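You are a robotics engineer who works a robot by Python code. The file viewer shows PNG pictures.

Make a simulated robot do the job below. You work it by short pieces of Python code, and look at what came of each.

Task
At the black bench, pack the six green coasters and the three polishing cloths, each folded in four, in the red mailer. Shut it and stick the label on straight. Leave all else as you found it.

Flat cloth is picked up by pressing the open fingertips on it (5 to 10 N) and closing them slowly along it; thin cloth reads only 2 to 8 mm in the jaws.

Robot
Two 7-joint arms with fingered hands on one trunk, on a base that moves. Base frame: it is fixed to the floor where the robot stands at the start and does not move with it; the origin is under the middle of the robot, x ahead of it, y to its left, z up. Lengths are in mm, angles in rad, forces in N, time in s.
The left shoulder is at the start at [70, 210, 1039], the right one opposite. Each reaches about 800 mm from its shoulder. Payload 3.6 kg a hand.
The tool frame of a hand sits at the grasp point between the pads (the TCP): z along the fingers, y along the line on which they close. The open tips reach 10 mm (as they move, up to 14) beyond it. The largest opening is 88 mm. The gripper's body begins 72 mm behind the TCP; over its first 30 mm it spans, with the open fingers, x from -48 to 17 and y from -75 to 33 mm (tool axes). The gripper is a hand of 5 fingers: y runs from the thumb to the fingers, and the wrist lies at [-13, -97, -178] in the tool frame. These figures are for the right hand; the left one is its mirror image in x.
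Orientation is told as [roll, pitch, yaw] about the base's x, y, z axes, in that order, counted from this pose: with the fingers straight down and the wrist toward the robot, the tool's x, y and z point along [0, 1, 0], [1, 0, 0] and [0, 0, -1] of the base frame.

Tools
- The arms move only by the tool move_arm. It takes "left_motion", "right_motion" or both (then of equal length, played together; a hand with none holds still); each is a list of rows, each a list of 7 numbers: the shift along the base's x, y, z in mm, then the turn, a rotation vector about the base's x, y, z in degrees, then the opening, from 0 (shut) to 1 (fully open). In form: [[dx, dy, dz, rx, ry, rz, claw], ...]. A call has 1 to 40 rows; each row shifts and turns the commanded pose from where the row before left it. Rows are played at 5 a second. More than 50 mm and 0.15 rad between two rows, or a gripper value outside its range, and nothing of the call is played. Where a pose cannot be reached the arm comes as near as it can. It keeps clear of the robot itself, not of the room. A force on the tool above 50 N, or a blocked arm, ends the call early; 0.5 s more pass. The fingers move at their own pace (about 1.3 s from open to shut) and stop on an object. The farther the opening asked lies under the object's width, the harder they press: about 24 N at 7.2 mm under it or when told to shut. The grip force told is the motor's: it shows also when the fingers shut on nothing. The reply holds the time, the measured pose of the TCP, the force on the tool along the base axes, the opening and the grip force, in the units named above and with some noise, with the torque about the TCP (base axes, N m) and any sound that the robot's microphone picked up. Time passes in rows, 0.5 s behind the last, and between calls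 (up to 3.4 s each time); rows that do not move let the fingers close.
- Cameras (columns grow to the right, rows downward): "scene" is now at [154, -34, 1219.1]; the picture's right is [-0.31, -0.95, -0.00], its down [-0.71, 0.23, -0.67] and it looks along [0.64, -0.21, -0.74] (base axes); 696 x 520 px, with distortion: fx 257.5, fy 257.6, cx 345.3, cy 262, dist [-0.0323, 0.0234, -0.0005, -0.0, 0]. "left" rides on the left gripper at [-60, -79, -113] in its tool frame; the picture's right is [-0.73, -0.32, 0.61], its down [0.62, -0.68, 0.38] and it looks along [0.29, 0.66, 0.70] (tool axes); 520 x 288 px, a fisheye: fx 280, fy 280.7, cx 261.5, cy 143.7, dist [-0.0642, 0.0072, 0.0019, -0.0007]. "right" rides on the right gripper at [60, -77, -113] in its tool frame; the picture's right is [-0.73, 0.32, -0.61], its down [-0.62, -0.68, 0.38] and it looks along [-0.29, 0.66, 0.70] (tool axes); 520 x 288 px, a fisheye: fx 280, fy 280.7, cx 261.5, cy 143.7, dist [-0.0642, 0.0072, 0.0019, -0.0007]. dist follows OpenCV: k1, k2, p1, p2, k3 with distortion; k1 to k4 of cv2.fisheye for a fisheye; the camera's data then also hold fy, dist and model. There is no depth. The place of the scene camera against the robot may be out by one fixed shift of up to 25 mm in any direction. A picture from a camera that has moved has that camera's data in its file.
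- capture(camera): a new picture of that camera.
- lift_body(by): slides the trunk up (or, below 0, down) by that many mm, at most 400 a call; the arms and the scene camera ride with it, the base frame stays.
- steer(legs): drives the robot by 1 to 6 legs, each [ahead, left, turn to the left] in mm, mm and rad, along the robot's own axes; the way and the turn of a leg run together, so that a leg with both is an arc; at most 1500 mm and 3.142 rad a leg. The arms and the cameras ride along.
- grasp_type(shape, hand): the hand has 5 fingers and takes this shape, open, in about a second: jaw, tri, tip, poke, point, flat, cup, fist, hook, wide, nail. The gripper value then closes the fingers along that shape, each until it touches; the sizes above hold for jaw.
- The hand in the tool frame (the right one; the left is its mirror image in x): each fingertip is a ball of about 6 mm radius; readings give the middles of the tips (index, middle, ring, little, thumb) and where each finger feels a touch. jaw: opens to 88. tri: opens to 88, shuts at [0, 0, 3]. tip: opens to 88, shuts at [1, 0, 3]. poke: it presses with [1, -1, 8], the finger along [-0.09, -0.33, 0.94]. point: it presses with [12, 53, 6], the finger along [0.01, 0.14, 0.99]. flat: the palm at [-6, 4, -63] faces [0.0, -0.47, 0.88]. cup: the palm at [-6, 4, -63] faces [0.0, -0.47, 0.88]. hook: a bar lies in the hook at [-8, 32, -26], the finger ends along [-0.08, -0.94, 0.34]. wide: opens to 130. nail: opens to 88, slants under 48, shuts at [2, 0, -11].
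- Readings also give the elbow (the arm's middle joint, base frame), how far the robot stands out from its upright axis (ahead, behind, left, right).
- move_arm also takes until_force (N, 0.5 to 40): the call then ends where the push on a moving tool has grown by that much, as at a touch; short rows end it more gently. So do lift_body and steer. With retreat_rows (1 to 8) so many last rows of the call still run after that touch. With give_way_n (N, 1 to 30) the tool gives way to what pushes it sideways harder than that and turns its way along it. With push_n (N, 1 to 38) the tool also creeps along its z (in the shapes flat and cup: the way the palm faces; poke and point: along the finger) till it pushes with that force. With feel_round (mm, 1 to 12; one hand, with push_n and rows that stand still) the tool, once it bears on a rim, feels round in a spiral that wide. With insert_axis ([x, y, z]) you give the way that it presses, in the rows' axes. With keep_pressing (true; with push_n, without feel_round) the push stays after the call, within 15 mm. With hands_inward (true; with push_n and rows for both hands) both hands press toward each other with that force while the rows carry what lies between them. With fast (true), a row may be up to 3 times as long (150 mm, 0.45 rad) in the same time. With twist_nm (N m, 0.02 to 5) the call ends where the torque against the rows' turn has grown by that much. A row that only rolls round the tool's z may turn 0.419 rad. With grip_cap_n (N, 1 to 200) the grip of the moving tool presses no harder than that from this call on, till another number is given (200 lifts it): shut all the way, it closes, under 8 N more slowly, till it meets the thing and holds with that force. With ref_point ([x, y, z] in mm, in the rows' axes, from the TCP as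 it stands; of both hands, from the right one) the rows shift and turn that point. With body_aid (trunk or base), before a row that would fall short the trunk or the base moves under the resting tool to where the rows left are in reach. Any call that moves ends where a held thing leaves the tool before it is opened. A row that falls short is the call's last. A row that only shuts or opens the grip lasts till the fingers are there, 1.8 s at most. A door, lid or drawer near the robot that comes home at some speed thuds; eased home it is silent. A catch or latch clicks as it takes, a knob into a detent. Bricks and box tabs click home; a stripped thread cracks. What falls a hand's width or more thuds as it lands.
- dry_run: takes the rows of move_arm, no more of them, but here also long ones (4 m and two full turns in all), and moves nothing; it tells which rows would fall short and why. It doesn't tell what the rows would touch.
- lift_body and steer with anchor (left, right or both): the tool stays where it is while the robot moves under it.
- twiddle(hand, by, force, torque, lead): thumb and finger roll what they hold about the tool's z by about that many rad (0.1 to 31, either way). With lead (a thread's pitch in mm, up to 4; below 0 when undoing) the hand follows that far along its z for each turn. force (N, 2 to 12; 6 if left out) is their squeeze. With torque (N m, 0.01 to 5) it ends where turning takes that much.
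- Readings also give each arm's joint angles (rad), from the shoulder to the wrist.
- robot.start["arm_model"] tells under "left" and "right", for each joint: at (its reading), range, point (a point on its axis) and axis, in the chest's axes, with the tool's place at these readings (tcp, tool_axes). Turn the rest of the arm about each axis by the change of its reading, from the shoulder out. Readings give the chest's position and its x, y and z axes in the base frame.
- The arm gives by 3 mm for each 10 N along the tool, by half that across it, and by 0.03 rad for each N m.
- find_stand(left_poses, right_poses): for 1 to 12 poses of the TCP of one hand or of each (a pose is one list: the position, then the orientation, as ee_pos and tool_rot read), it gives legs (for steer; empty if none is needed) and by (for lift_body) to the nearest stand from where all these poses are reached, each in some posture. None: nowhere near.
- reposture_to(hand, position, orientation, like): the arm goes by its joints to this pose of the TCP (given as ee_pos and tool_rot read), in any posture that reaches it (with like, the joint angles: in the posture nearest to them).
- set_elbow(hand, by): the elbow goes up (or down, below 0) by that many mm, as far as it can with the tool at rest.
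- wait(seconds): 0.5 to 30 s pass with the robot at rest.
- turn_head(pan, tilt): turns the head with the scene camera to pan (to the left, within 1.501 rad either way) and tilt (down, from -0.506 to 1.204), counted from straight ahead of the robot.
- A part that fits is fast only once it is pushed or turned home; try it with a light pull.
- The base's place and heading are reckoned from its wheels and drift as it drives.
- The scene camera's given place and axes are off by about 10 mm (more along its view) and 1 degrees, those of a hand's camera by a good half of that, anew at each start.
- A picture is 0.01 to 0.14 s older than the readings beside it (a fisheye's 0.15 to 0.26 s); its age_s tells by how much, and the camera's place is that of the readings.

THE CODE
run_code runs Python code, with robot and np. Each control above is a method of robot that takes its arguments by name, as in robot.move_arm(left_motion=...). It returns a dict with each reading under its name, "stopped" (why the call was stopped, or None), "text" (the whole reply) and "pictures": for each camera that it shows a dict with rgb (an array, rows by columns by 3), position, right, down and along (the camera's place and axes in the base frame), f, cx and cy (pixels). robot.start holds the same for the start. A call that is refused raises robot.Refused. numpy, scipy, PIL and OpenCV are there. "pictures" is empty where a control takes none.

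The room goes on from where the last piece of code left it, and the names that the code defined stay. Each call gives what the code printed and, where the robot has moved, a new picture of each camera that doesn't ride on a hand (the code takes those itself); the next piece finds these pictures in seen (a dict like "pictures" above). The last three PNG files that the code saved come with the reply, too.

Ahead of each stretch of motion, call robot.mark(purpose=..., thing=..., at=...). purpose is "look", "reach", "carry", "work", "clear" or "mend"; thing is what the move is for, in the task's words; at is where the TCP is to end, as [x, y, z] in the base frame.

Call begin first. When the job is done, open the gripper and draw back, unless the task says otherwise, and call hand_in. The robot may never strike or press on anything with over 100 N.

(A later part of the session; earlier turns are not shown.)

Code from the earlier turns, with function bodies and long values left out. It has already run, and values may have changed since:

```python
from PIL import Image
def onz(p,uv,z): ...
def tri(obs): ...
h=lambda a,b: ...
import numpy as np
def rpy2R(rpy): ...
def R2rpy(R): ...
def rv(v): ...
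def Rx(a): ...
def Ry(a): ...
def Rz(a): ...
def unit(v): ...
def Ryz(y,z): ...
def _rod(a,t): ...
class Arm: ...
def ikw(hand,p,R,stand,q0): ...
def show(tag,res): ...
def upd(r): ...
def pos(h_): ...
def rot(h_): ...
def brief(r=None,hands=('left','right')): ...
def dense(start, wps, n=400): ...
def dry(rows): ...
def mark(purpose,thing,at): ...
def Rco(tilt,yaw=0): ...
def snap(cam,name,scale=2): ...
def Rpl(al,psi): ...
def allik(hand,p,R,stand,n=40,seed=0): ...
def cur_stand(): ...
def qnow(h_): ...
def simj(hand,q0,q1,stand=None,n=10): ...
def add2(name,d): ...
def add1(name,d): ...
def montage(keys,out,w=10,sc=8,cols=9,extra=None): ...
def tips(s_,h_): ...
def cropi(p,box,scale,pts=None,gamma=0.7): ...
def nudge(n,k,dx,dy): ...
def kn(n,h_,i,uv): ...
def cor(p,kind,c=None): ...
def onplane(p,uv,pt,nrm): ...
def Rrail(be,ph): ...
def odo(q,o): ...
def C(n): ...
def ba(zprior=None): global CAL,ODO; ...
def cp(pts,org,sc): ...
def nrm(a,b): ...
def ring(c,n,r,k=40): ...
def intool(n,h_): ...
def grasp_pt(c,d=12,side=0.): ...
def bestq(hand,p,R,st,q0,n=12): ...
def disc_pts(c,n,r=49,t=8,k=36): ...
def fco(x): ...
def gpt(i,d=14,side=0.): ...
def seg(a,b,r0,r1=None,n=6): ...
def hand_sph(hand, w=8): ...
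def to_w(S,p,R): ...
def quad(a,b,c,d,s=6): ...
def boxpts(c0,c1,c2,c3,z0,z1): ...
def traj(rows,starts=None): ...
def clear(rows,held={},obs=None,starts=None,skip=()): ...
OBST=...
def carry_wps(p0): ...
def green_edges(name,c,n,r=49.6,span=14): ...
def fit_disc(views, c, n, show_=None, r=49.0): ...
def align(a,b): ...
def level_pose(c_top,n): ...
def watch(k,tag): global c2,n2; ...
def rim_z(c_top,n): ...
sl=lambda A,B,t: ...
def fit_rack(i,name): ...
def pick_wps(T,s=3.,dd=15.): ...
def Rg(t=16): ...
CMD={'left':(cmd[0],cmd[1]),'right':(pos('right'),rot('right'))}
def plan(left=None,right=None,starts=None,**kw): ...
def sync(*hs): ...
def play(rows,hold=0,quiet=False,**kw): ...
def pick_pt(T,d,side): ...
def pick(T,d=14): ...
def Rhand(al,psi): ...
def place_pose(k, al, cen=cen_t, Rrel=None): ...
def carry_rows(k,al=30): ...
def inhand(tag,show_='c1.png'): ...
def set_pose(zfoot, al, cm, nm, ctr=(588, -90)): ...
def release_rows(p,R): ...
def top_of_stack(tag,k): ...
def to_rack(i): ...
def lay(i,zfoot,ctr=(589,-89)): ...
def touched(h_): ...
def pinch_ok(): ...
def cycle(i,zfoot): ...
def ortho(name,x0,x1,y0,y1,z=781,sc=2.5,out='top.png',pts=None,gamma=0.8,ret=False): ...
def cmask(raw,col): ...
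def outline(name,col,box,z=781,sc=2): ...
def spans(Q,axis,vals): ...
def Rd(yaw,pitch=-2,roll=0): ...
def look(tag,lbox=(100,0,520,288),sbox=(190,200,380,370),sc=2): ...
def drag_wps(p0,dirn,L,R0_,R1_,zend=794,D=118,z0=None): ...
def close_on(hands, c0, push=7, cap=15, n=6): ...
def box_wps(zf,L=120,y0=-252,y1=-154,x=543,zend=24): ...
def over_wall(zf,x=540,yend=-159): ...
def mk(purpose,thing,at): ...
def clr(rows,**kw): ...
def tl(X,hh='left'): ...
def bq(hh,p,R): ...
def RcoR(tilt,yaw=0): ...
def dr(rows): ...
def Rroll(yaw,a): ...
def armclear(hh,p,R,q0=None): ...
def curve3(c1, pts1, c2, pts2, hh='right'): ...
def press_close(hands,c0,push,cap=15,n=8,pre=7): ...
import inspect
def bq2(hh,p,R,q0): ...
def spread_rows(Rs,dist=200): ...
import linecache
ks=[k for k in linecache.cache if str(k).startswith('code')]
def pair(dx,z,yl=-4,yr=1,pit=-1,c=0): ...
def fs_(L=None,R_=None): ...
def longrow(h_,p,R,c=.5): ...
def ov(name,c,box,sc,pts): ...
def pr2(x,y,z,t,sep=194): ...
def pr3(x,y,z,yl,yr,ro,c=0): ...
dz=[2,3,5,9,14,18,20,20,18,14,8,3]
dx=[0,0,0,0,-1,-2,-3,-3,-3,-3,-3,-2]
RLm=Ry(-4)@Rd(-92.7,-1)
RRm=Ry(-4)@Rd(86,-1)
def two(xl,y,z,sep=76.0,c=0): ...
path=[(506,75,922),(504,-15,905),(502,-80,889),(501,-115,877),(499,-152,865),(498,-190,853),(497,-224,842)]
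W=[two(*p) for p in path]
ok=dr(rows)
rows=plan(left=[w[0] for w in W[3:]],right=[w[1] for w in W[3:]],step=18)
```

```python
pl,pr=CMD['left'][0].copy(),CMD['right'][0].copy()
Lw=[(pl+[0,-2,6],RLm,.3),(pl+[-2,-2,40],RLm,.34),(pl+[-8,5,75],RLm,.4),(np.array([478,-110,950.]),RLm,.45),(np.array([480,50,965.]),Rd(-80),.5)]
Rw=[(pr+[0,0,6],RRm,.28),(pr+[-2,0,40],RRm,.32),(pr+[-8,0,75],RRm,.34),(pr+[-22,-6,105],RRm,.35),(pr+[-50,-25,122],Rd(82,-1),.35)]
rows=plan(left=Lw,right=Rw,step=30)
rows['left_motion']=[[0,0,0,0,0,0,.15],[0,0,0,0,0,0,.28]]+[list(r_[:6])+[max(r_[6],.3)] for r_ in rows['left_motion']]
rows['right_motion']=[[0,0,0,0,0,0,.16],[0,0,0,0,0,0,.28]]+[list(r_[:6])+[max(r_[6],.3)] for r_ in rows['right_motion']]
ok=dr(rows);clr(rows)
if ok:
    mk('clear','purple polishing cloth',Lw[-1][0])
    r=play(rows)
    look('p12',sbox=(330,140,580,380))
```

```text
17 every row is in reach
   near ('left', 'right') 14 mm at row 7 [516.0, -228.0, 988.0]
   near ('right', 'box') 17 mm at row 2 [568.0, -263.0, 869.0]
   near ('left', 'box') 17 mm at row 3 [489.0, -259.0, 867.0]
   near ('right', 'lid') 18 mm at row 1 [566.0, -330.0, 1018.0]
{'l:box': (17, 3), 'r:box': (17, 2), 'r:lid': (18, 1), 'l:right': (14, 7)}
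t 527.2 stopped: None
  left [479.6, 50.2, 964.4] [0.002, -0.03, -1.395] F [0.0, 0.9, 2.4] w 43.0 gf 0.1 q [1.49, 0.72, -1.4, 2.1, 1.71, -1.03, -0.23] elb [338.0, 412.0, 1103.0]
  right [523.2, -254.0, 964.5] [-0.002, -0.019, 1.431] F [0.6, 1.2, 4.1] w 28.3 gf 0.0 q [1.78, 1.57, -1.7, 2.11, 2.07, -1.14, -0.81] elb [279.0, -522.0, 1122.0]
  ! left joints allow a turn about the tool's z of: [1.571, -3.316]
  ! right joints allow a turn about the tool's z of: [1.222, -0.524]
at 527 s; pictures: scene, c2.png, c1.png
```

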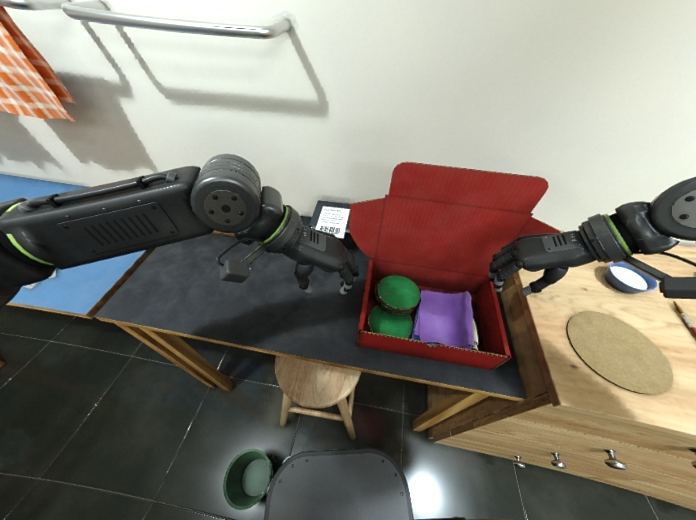

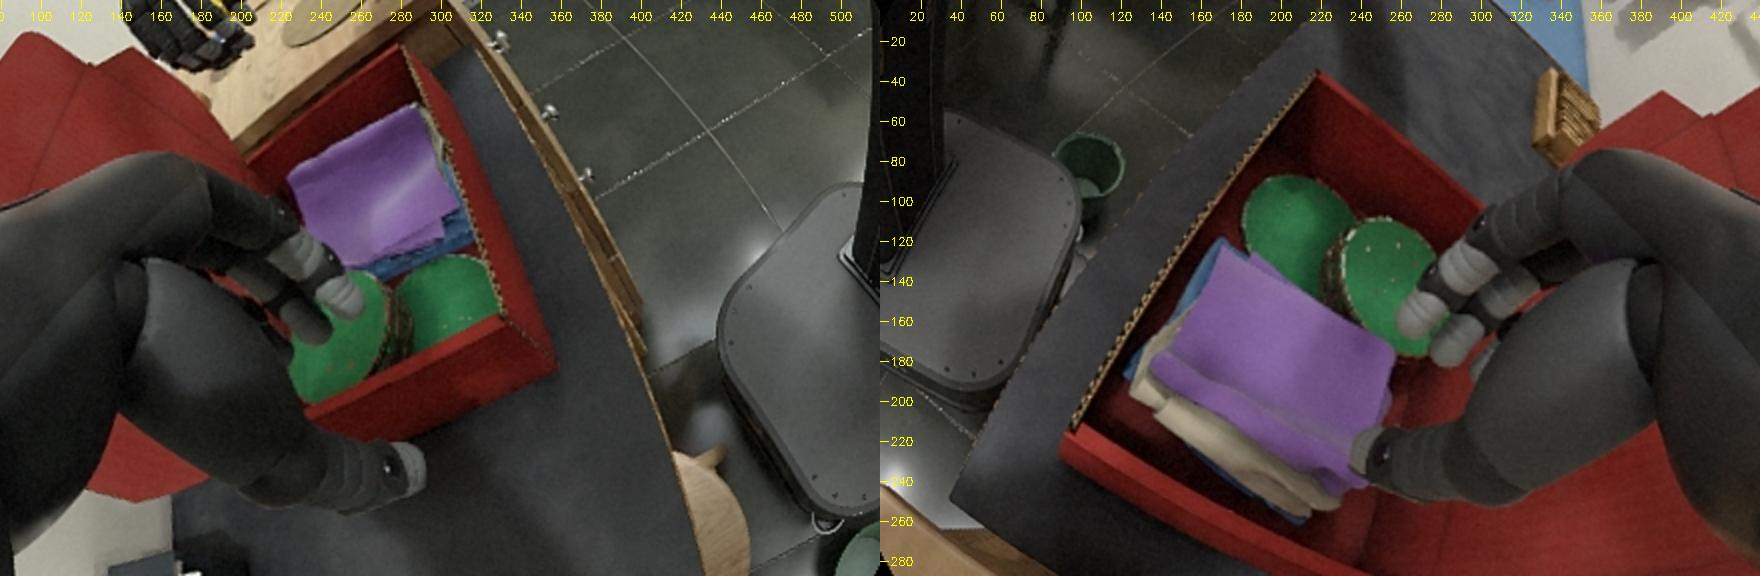

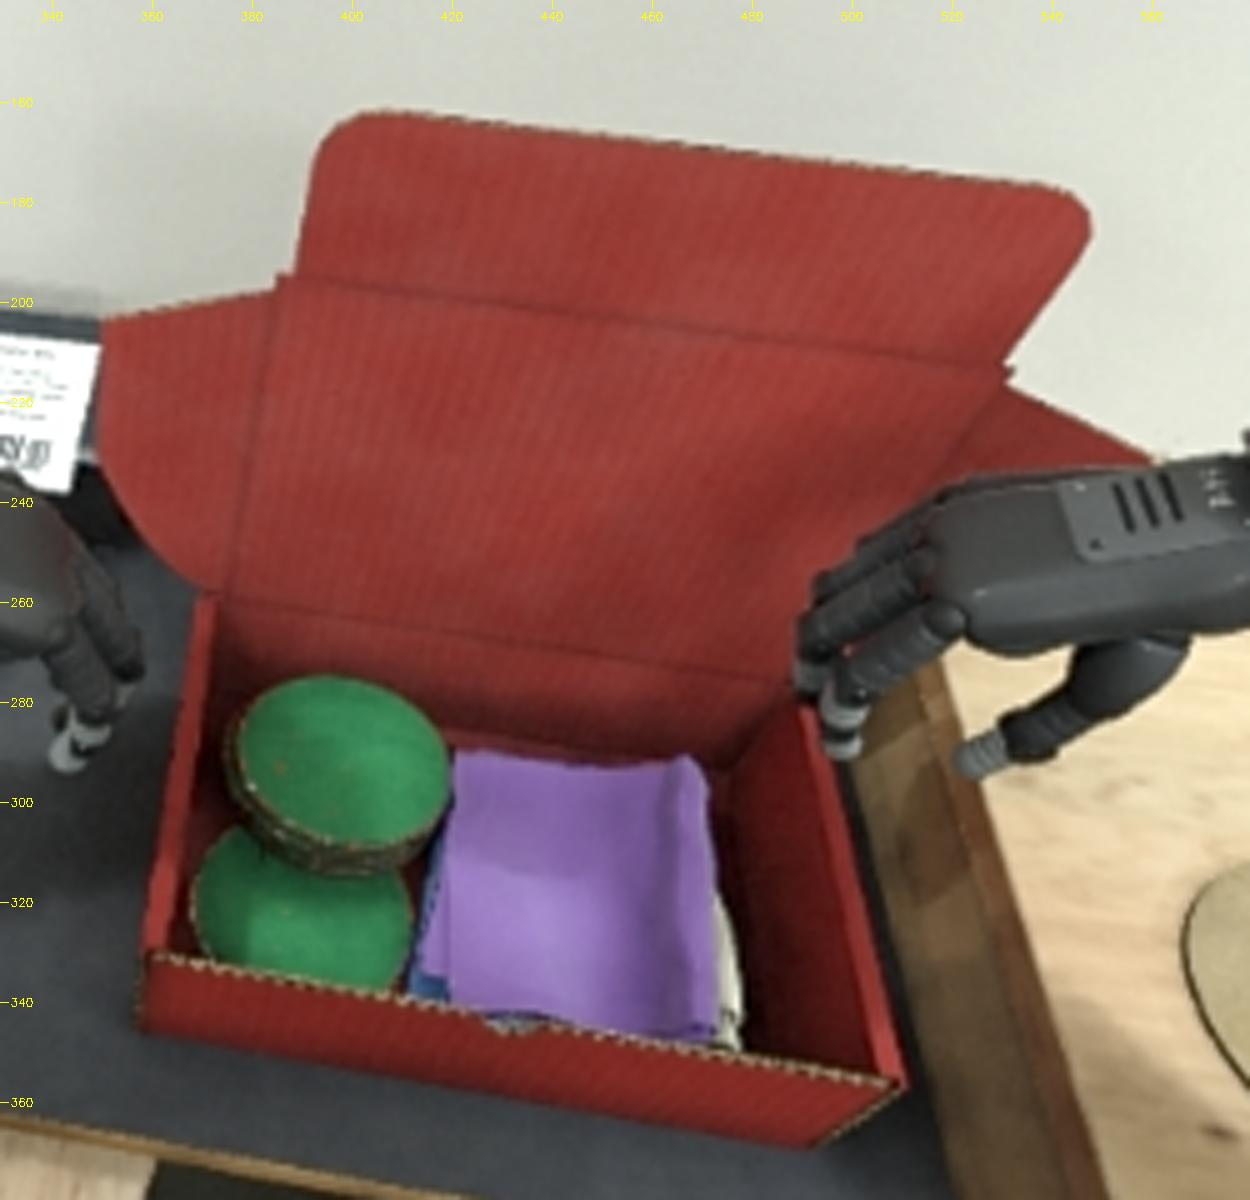

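```python
S,L,Rr=C('sp12'),C('lp12'),C('rp12')
print('ridge near',tri([(S,(471.5,346.5)),(L,(288,51)),(Rr,(136,180))]))
print('ridge far',tri([(S,(467,291)),(L,(222.5,88))]))
print('NL top',tri([(S,(419.5,340)),(L,(307,106)),(Rr,(172,125))]))
Image.fromarray(cropi('rp12',(90,90,280,280),5,None,.7)).save('c1.png')
Image.fromarray(cropi('lp12',(205,35,335,165),7,None,.7)).save('c2.png')
Image.fromarray(cropi('sp0',(335,215,530,400),6,None,.8)).save('c3.png')
```

```text
ridge near (array([ 470.6, -231.4,  829.5]), array([1.2, 1.5, 1.7]))
ridge far (array([ 593.3, -239. ,  842.7]), array([0.5, 0.5]))
NL top (array([ 482.8, -137.7,  802. ]), array([1.4, 1.8, 1.4]))
at 527 s; pictures: c1.png, c2.png, c3.png
```

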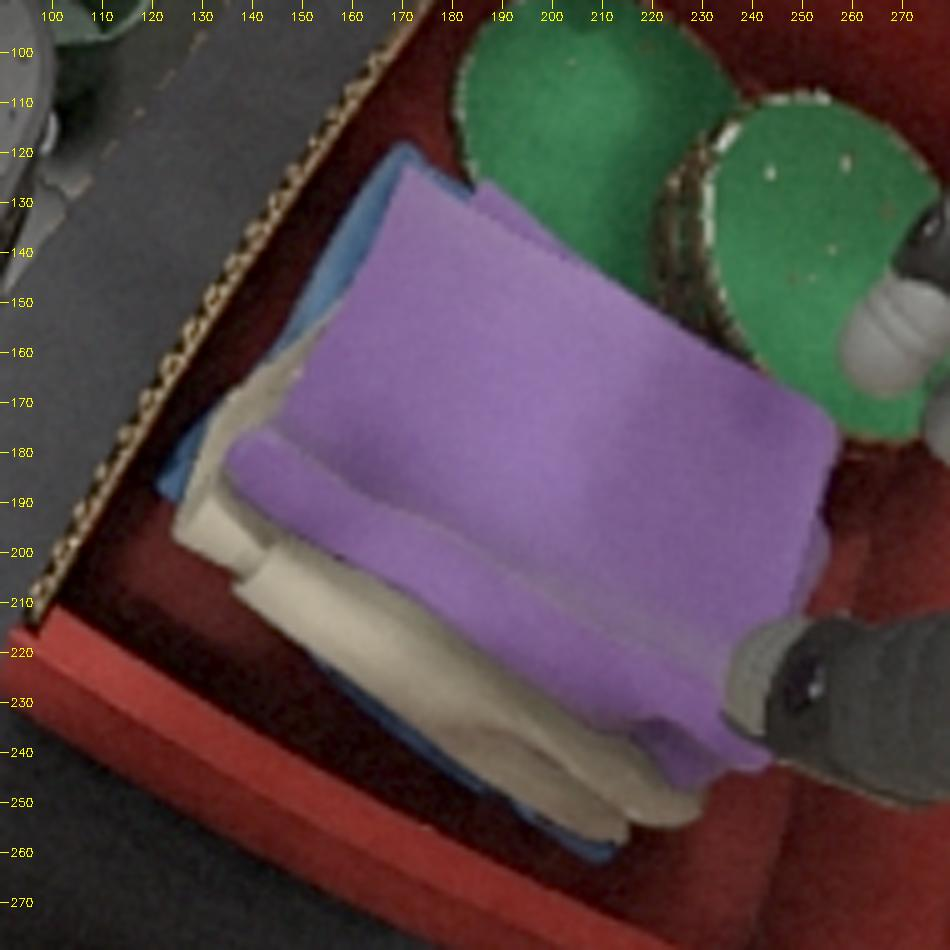

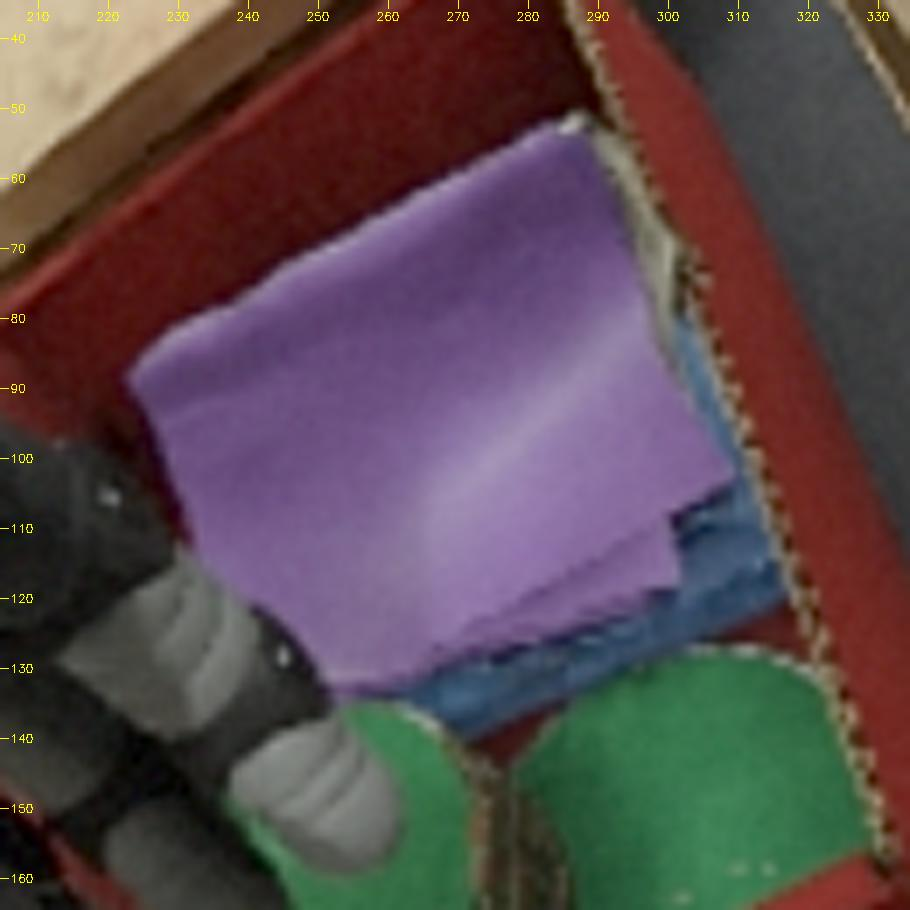

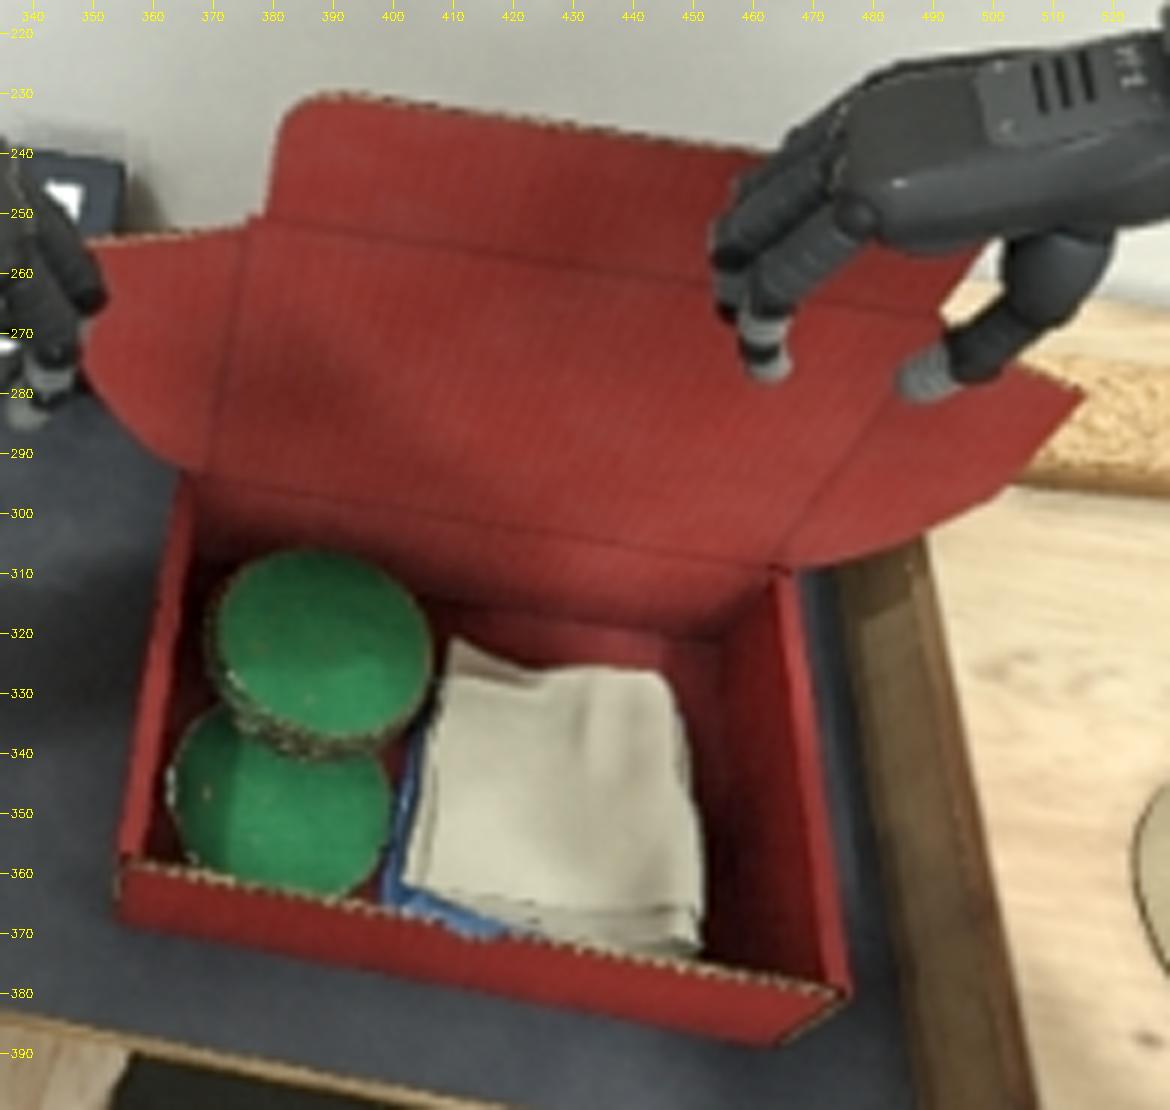

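```python
A_,B_=C('sp12'),C('sp0');N_=C('sn2')
for nm,a,b in [('flapcreaseL',(388.7,195),(378.7,250.5)),('panelTL',(385,194),(375.5,250.3)),('wingLtip',(350,204),(349.5,254.5)),('creaseBL',(375,258.7),(369.3,294.3)),('wingRtip',(560.5,231),(515.3,280.5)),('flapcreaseR',(530,212.5),(491.5,267)),('creaseBR',(483,275.5),(464,309))]:
    print(nm,tri([(A_,a),(B_,b)]))
Image.fromarray(cropi('sn2',(340,150,575,290),6,None,.7)).save('c1.png')
Image.fromarray(cropi('sp7',(340,150,575,380),5,None,.7)).save('c2.png')
Image.fromarray(cropi('sp1',(340,220,510,400),7,None,.7)).save('c3.png')
```

```text
flapcreaseL (array([ 647.4,  -36.3, 1032.9]), array([0.3, 0.3]))
panelTL (array([ 642.4,  -29. , 1037.7]), array([0.5, 0.5]))
wingLtip (array([656.9,  32.5, 997. ]), array([1.8, 1.8]))
creaseBL (array([636.7, -30.4, 865.3]), array([0.2, 0.2]))
wingRtip (array([ 624.5, -343.1, 1009.4]), array([0.4, 0.4]))
flapcreaseR (array([ 634.9, -282. , 1034.1]), array([0.6, 0.6]))
creaseBR (array([ 653.3, -297.7,  826.8]), array([5.2, 5.2]))
at 527 s; pictures: c1.png, c2.png, c3.png
```

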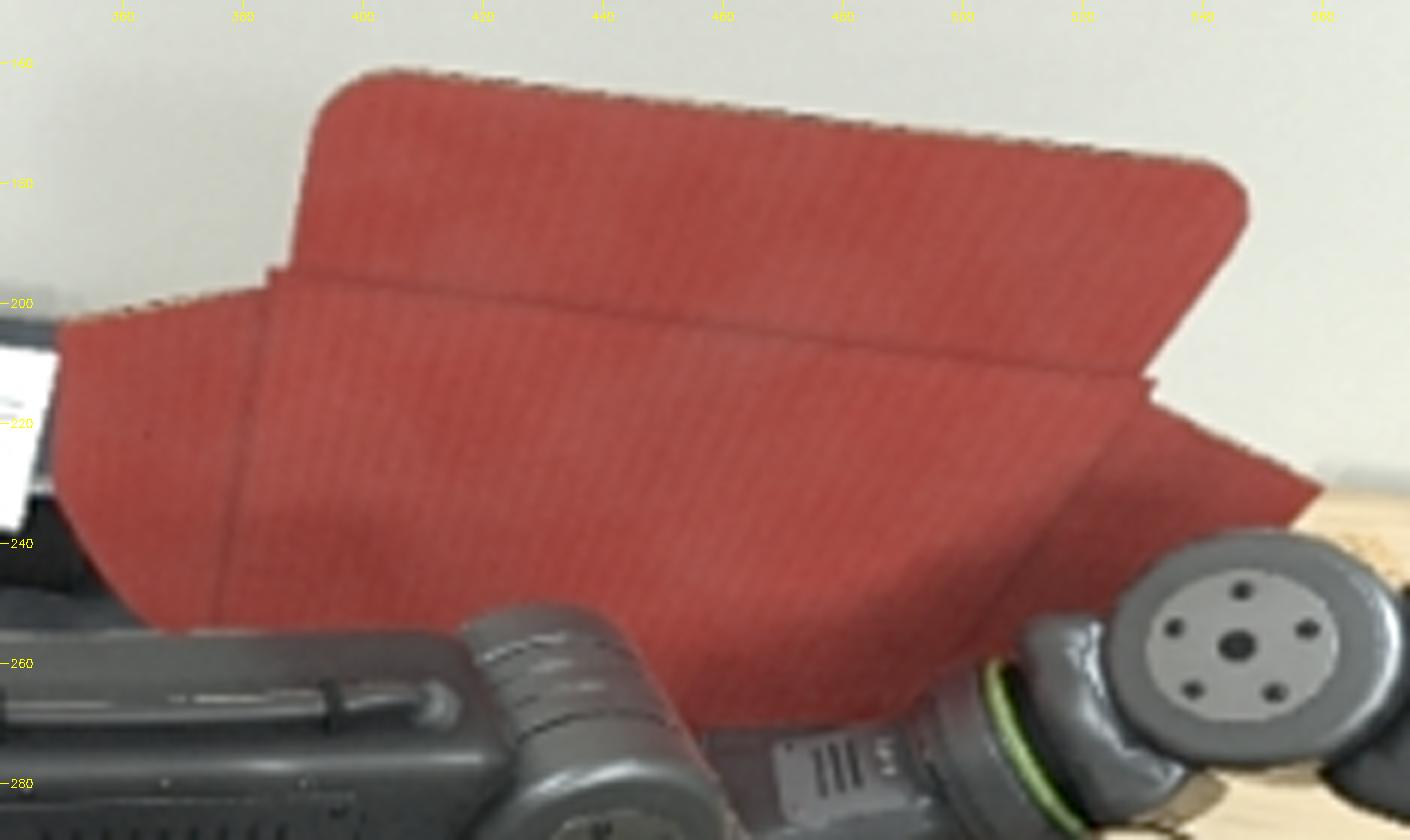

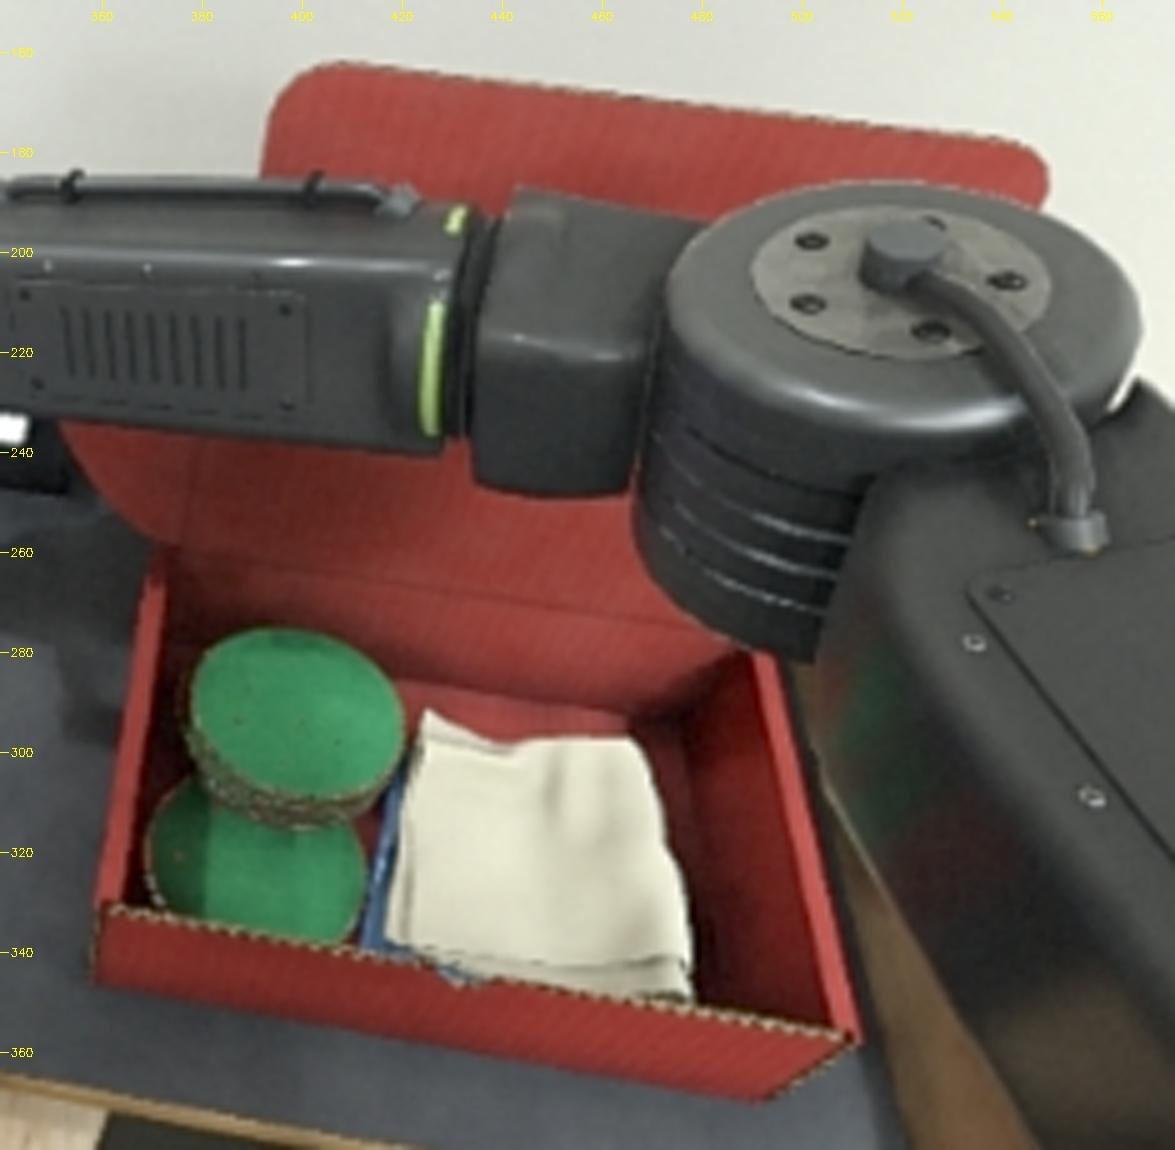

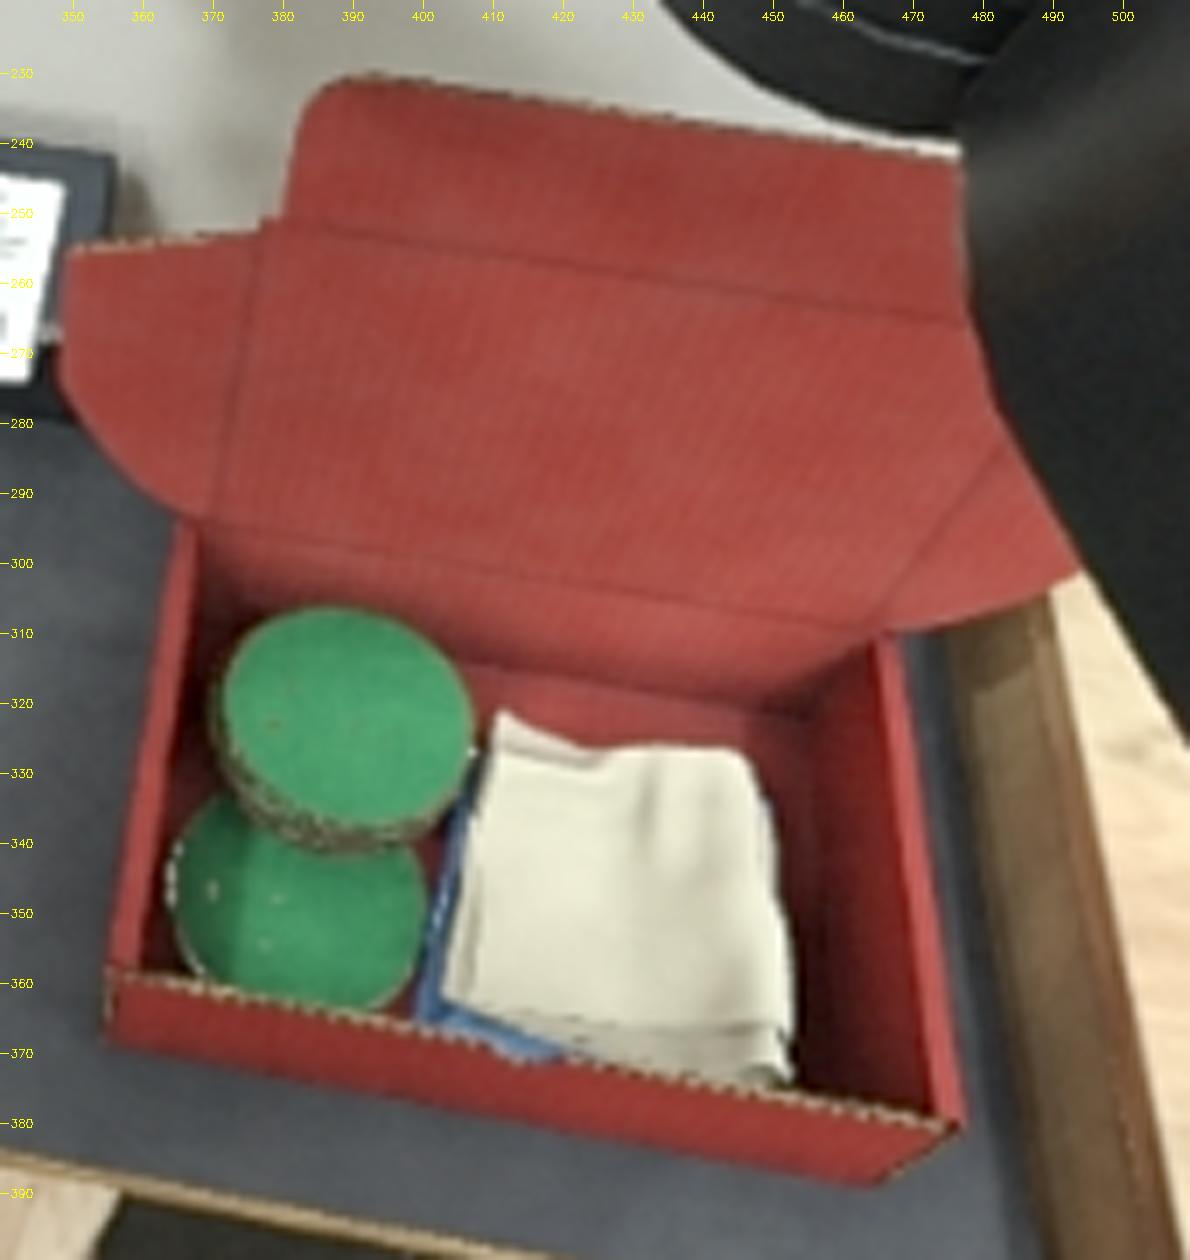

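```python
BY=-2.6;BR=Rz(BY);BO=np.array([636.5,-156.5,856.])   # hinge centre; box x: away from the robot, y: left
def tb(X): return (np.array(X,float)-BO)@BR
def fb(x): return BO+BR@np.array(x,float)
nrm=BR@np.array([1,0,-0.02]);
for nm,c,pts in [('lo',C('sp12'),[(375,258.7),(370,257.5),(362,251),(355.5,243),(349.5,232),(349,222),(350,204),(384.5,197.5),(385,194),(388.7,195),(393,171),(404,161.7),(470,169),(540,176.5),(547.5,185),(530,212.5),(532.5,213),(531,216.5),(560.5,231),(483,275.5),(430,266.5)]),
                 ('hi',C('sp1'),[(369.7,294.3),(362,292),(354,285),(348.5,276),(348,270),(349,255.5),(377,252.5),(464.5,309.7),(480,307.5),(492,303)]),
                 ('hi0',C('sp0'),[(464,309),(480,306),(492,301),(502,295),(515.3,280.5)])]:
    print(nm,[tb(onplane(c,uv,BO,nrm))[1:].round(0).tolist() for uv in pts])
print([tb(p).round(1) for p in [(643,-25.5,855),(629,-288.5,855),(454,-280,855),(464,-17,855)]])
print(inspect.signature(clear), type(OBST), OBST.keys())
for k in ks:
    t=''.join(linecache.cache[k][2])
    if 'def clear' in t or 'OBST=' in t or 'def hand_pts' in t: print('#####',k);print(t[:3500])
```

```text
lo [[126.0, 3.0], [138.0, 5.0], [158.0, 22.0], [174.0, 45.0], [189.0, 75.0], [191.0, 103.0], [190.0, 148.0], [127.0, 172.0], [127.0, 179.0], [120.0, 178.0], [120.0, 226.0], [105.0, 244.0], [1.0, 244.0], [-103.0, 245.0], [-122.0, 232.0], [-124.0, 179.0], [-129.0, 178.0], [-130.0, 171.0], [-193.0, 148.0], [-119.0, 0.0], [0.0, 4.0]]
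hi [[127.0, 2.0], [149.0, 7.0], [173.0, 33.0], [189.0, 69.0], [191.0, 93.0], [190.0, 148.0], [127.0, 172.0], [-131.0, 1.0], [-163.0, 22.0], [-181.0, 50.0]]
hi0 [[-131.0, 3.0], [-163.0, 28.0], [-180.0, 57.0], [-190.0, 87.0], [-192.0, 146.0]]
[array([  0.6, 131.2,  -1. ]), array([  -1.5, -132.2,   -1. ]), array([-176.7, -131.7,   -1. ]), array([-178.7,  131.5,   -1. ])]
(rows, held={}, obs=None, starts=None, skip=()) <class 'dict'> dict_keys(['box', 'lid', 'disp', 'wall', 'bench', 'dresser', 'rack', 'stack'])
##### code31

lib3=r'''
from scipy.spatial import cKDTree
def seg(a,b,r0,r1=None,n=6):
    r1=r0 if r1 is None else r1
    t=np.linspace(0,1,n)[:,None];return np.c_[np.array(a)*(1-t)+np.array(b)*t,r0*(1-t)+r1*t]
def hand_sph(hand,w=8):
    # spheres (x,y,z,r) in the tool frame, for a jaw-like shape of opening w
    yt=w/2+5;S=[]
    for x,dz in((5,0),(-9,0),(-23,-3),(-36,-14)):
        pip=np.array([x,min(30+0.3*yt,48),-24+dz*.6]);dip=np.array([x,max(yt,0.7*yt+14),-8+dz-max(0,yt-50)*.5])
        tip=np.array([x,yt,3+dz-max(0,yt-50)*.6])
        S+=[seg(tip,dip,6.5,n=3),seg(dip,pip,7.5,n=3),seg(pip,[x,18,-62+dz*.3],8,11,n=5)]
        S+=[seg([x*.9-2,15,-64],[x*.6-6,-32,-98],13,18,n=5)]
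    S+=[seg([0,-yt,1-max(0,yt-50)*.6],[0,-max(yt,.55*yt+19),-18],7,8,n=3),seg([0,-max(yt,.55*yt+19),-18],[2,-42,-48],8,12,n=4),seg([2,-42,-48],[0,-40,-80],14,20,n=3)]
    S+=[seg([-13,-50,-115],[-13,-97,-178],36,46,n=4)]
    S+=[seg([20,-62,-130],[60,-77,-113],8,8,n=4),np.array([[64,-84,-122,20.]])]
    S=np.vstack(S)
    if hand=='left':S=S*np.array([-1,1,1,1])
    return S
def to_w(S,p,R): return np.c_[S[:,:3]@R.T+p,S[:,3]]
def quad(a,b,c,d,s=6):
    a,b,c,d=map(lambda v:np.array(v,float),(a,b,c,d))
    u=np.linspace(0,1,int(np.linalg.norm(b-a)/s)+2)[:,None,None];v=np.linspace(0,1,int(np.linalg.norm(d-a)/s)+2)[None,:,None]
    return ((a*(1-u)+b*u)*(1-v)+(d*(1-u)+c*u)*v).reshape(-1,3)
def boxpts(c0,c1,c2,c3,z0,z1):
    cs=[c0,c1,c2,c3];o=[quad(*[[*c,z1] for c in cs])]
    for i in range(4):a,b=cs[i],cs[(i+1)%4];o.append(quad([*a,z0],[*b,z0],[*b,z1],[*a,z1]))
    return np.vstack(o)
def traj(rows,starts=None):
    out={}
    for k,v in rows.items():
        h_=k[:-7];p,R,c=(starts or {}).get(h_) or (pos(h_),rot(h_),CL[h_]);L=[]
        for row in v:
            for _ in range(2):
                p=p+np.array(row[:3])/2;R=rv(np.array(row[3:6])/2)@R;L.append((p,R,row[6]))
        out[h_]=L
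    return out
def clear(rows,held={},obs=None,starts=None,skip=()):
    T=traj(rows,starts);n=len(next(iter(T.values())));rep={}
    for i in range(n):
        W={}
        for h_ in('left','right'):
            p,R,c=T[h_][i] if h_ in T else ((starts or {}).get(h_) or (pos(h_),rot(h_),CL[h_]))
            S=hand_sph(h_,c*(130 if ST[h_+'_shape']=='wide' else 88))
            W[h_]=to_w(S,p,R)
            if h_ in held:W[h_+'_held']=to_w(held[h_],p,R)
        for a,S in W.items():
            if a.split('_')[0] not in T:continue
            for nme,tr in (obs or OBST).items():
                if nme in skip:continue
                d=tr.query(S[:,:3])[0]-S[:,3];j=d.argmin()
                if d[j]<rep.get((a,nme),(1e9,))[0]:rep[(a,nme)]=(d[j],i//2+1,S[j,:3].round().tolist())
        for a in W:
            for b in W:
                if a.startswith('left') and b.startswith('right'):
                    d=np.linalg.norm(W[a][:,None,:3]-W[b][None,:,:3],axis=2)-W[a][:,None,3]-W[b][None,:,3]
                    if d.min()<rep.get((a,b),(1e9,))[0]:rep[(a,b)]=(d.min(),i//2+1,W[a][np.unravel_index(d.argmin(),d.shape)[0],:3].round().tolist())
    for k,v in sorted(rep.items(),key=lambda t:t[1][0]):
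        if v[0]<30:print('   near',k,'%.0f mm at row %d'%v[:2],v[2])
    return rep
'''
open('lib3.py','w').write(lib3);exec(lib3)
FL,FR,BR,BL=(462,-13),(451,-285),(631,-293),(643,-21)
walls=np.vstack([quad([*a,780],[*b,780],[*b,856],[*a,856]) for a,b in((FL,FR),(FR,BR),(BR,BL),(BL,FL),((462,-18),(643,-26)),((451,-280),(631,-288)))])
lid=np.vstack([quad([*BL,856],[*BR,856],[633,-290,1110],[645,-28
at 527 s; pictures: none, as the robot has not moved
```

```python
mk('reach','red mailer lid',pos('left'))
r=upd(robot.grasp_type(shape='flat',hand='left'))
r=upd(robot.grasp_type(shape='flat',hand='right'))
print(r['left_fingertips'],r['right_fingertips'],r['left_grip_width'],r['right_grip_width'],r['left_shape'],r['right_shape'])
print(r['text'][:900])
look('q0',sbox=(240,180,600,340))
```

```text
[[-10.1, 81.4, -20.9], [8.9, 89.3, -16.4], [27.3, 83.9, -22.3], [46.1, 64.2, -30.6], [-33.5, 48.2, -39.7]] [[9.6, 80.0, -19.0], [-9.0, 83.0, -10.7], [-26.7, 79.3, -16.9], [-45.0, 60.3, -27.5], [38.6, 45.8, -38.2]] 0.0 80.5 flat flat
time_s: 529.0
left_ee_pos: [479.4, 49.8, 964.5]
left_tool_rot: [0.002, -0.031, -1.394]
left_force: [0.0, 0.7, 2.5]
left_torque: [0.0, -0.02, 0.09]
left_grip_width: 0.0
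left_grip_force: 0.0
left_shape: flat
left_fingertips: [[-10.1, 81.4, -20.9], [8.9, 89.3, -16.4], [27.3, 83.9, -22.3], [46.1, 64.2, -30.6], [-33.5, 48.2, -39.7]]
left_joint angles: [1.485, 0.724, -1.405, 2.1, 1.712, -1.033, -0.23]
left_elbow: [338.0, 412.0, 1103.0]
right_ee_pos: [523.1, -253.9, 964.5]
right_tool_rot: [-0.002, -0.019, 1.431]
right_force: [0.4, 1.2, 3.7]
right_torque: [-0.46, 0.0, 0.11]
right_grip_width: 80.5
right_grip_force: 0.0
right_shape: flat
right_fingertips: [[9.6, 80.0, -19.0], [-9.0, 83.0, -10.7], [-26.7, 79.3, -16.9], [-45.0, 60.3, -27.5], [38.6, 45.8, -38.2]]
right_joint angles: [1.78, 1.571, -1.705, 2.107, 2.07, -1.145, -0.81]
right_elbow: [279.0, -522.0, 1122.0]
trunk travel left (down, up): [-
at 529 s; pictures: scene, c2.png, c1.png
```

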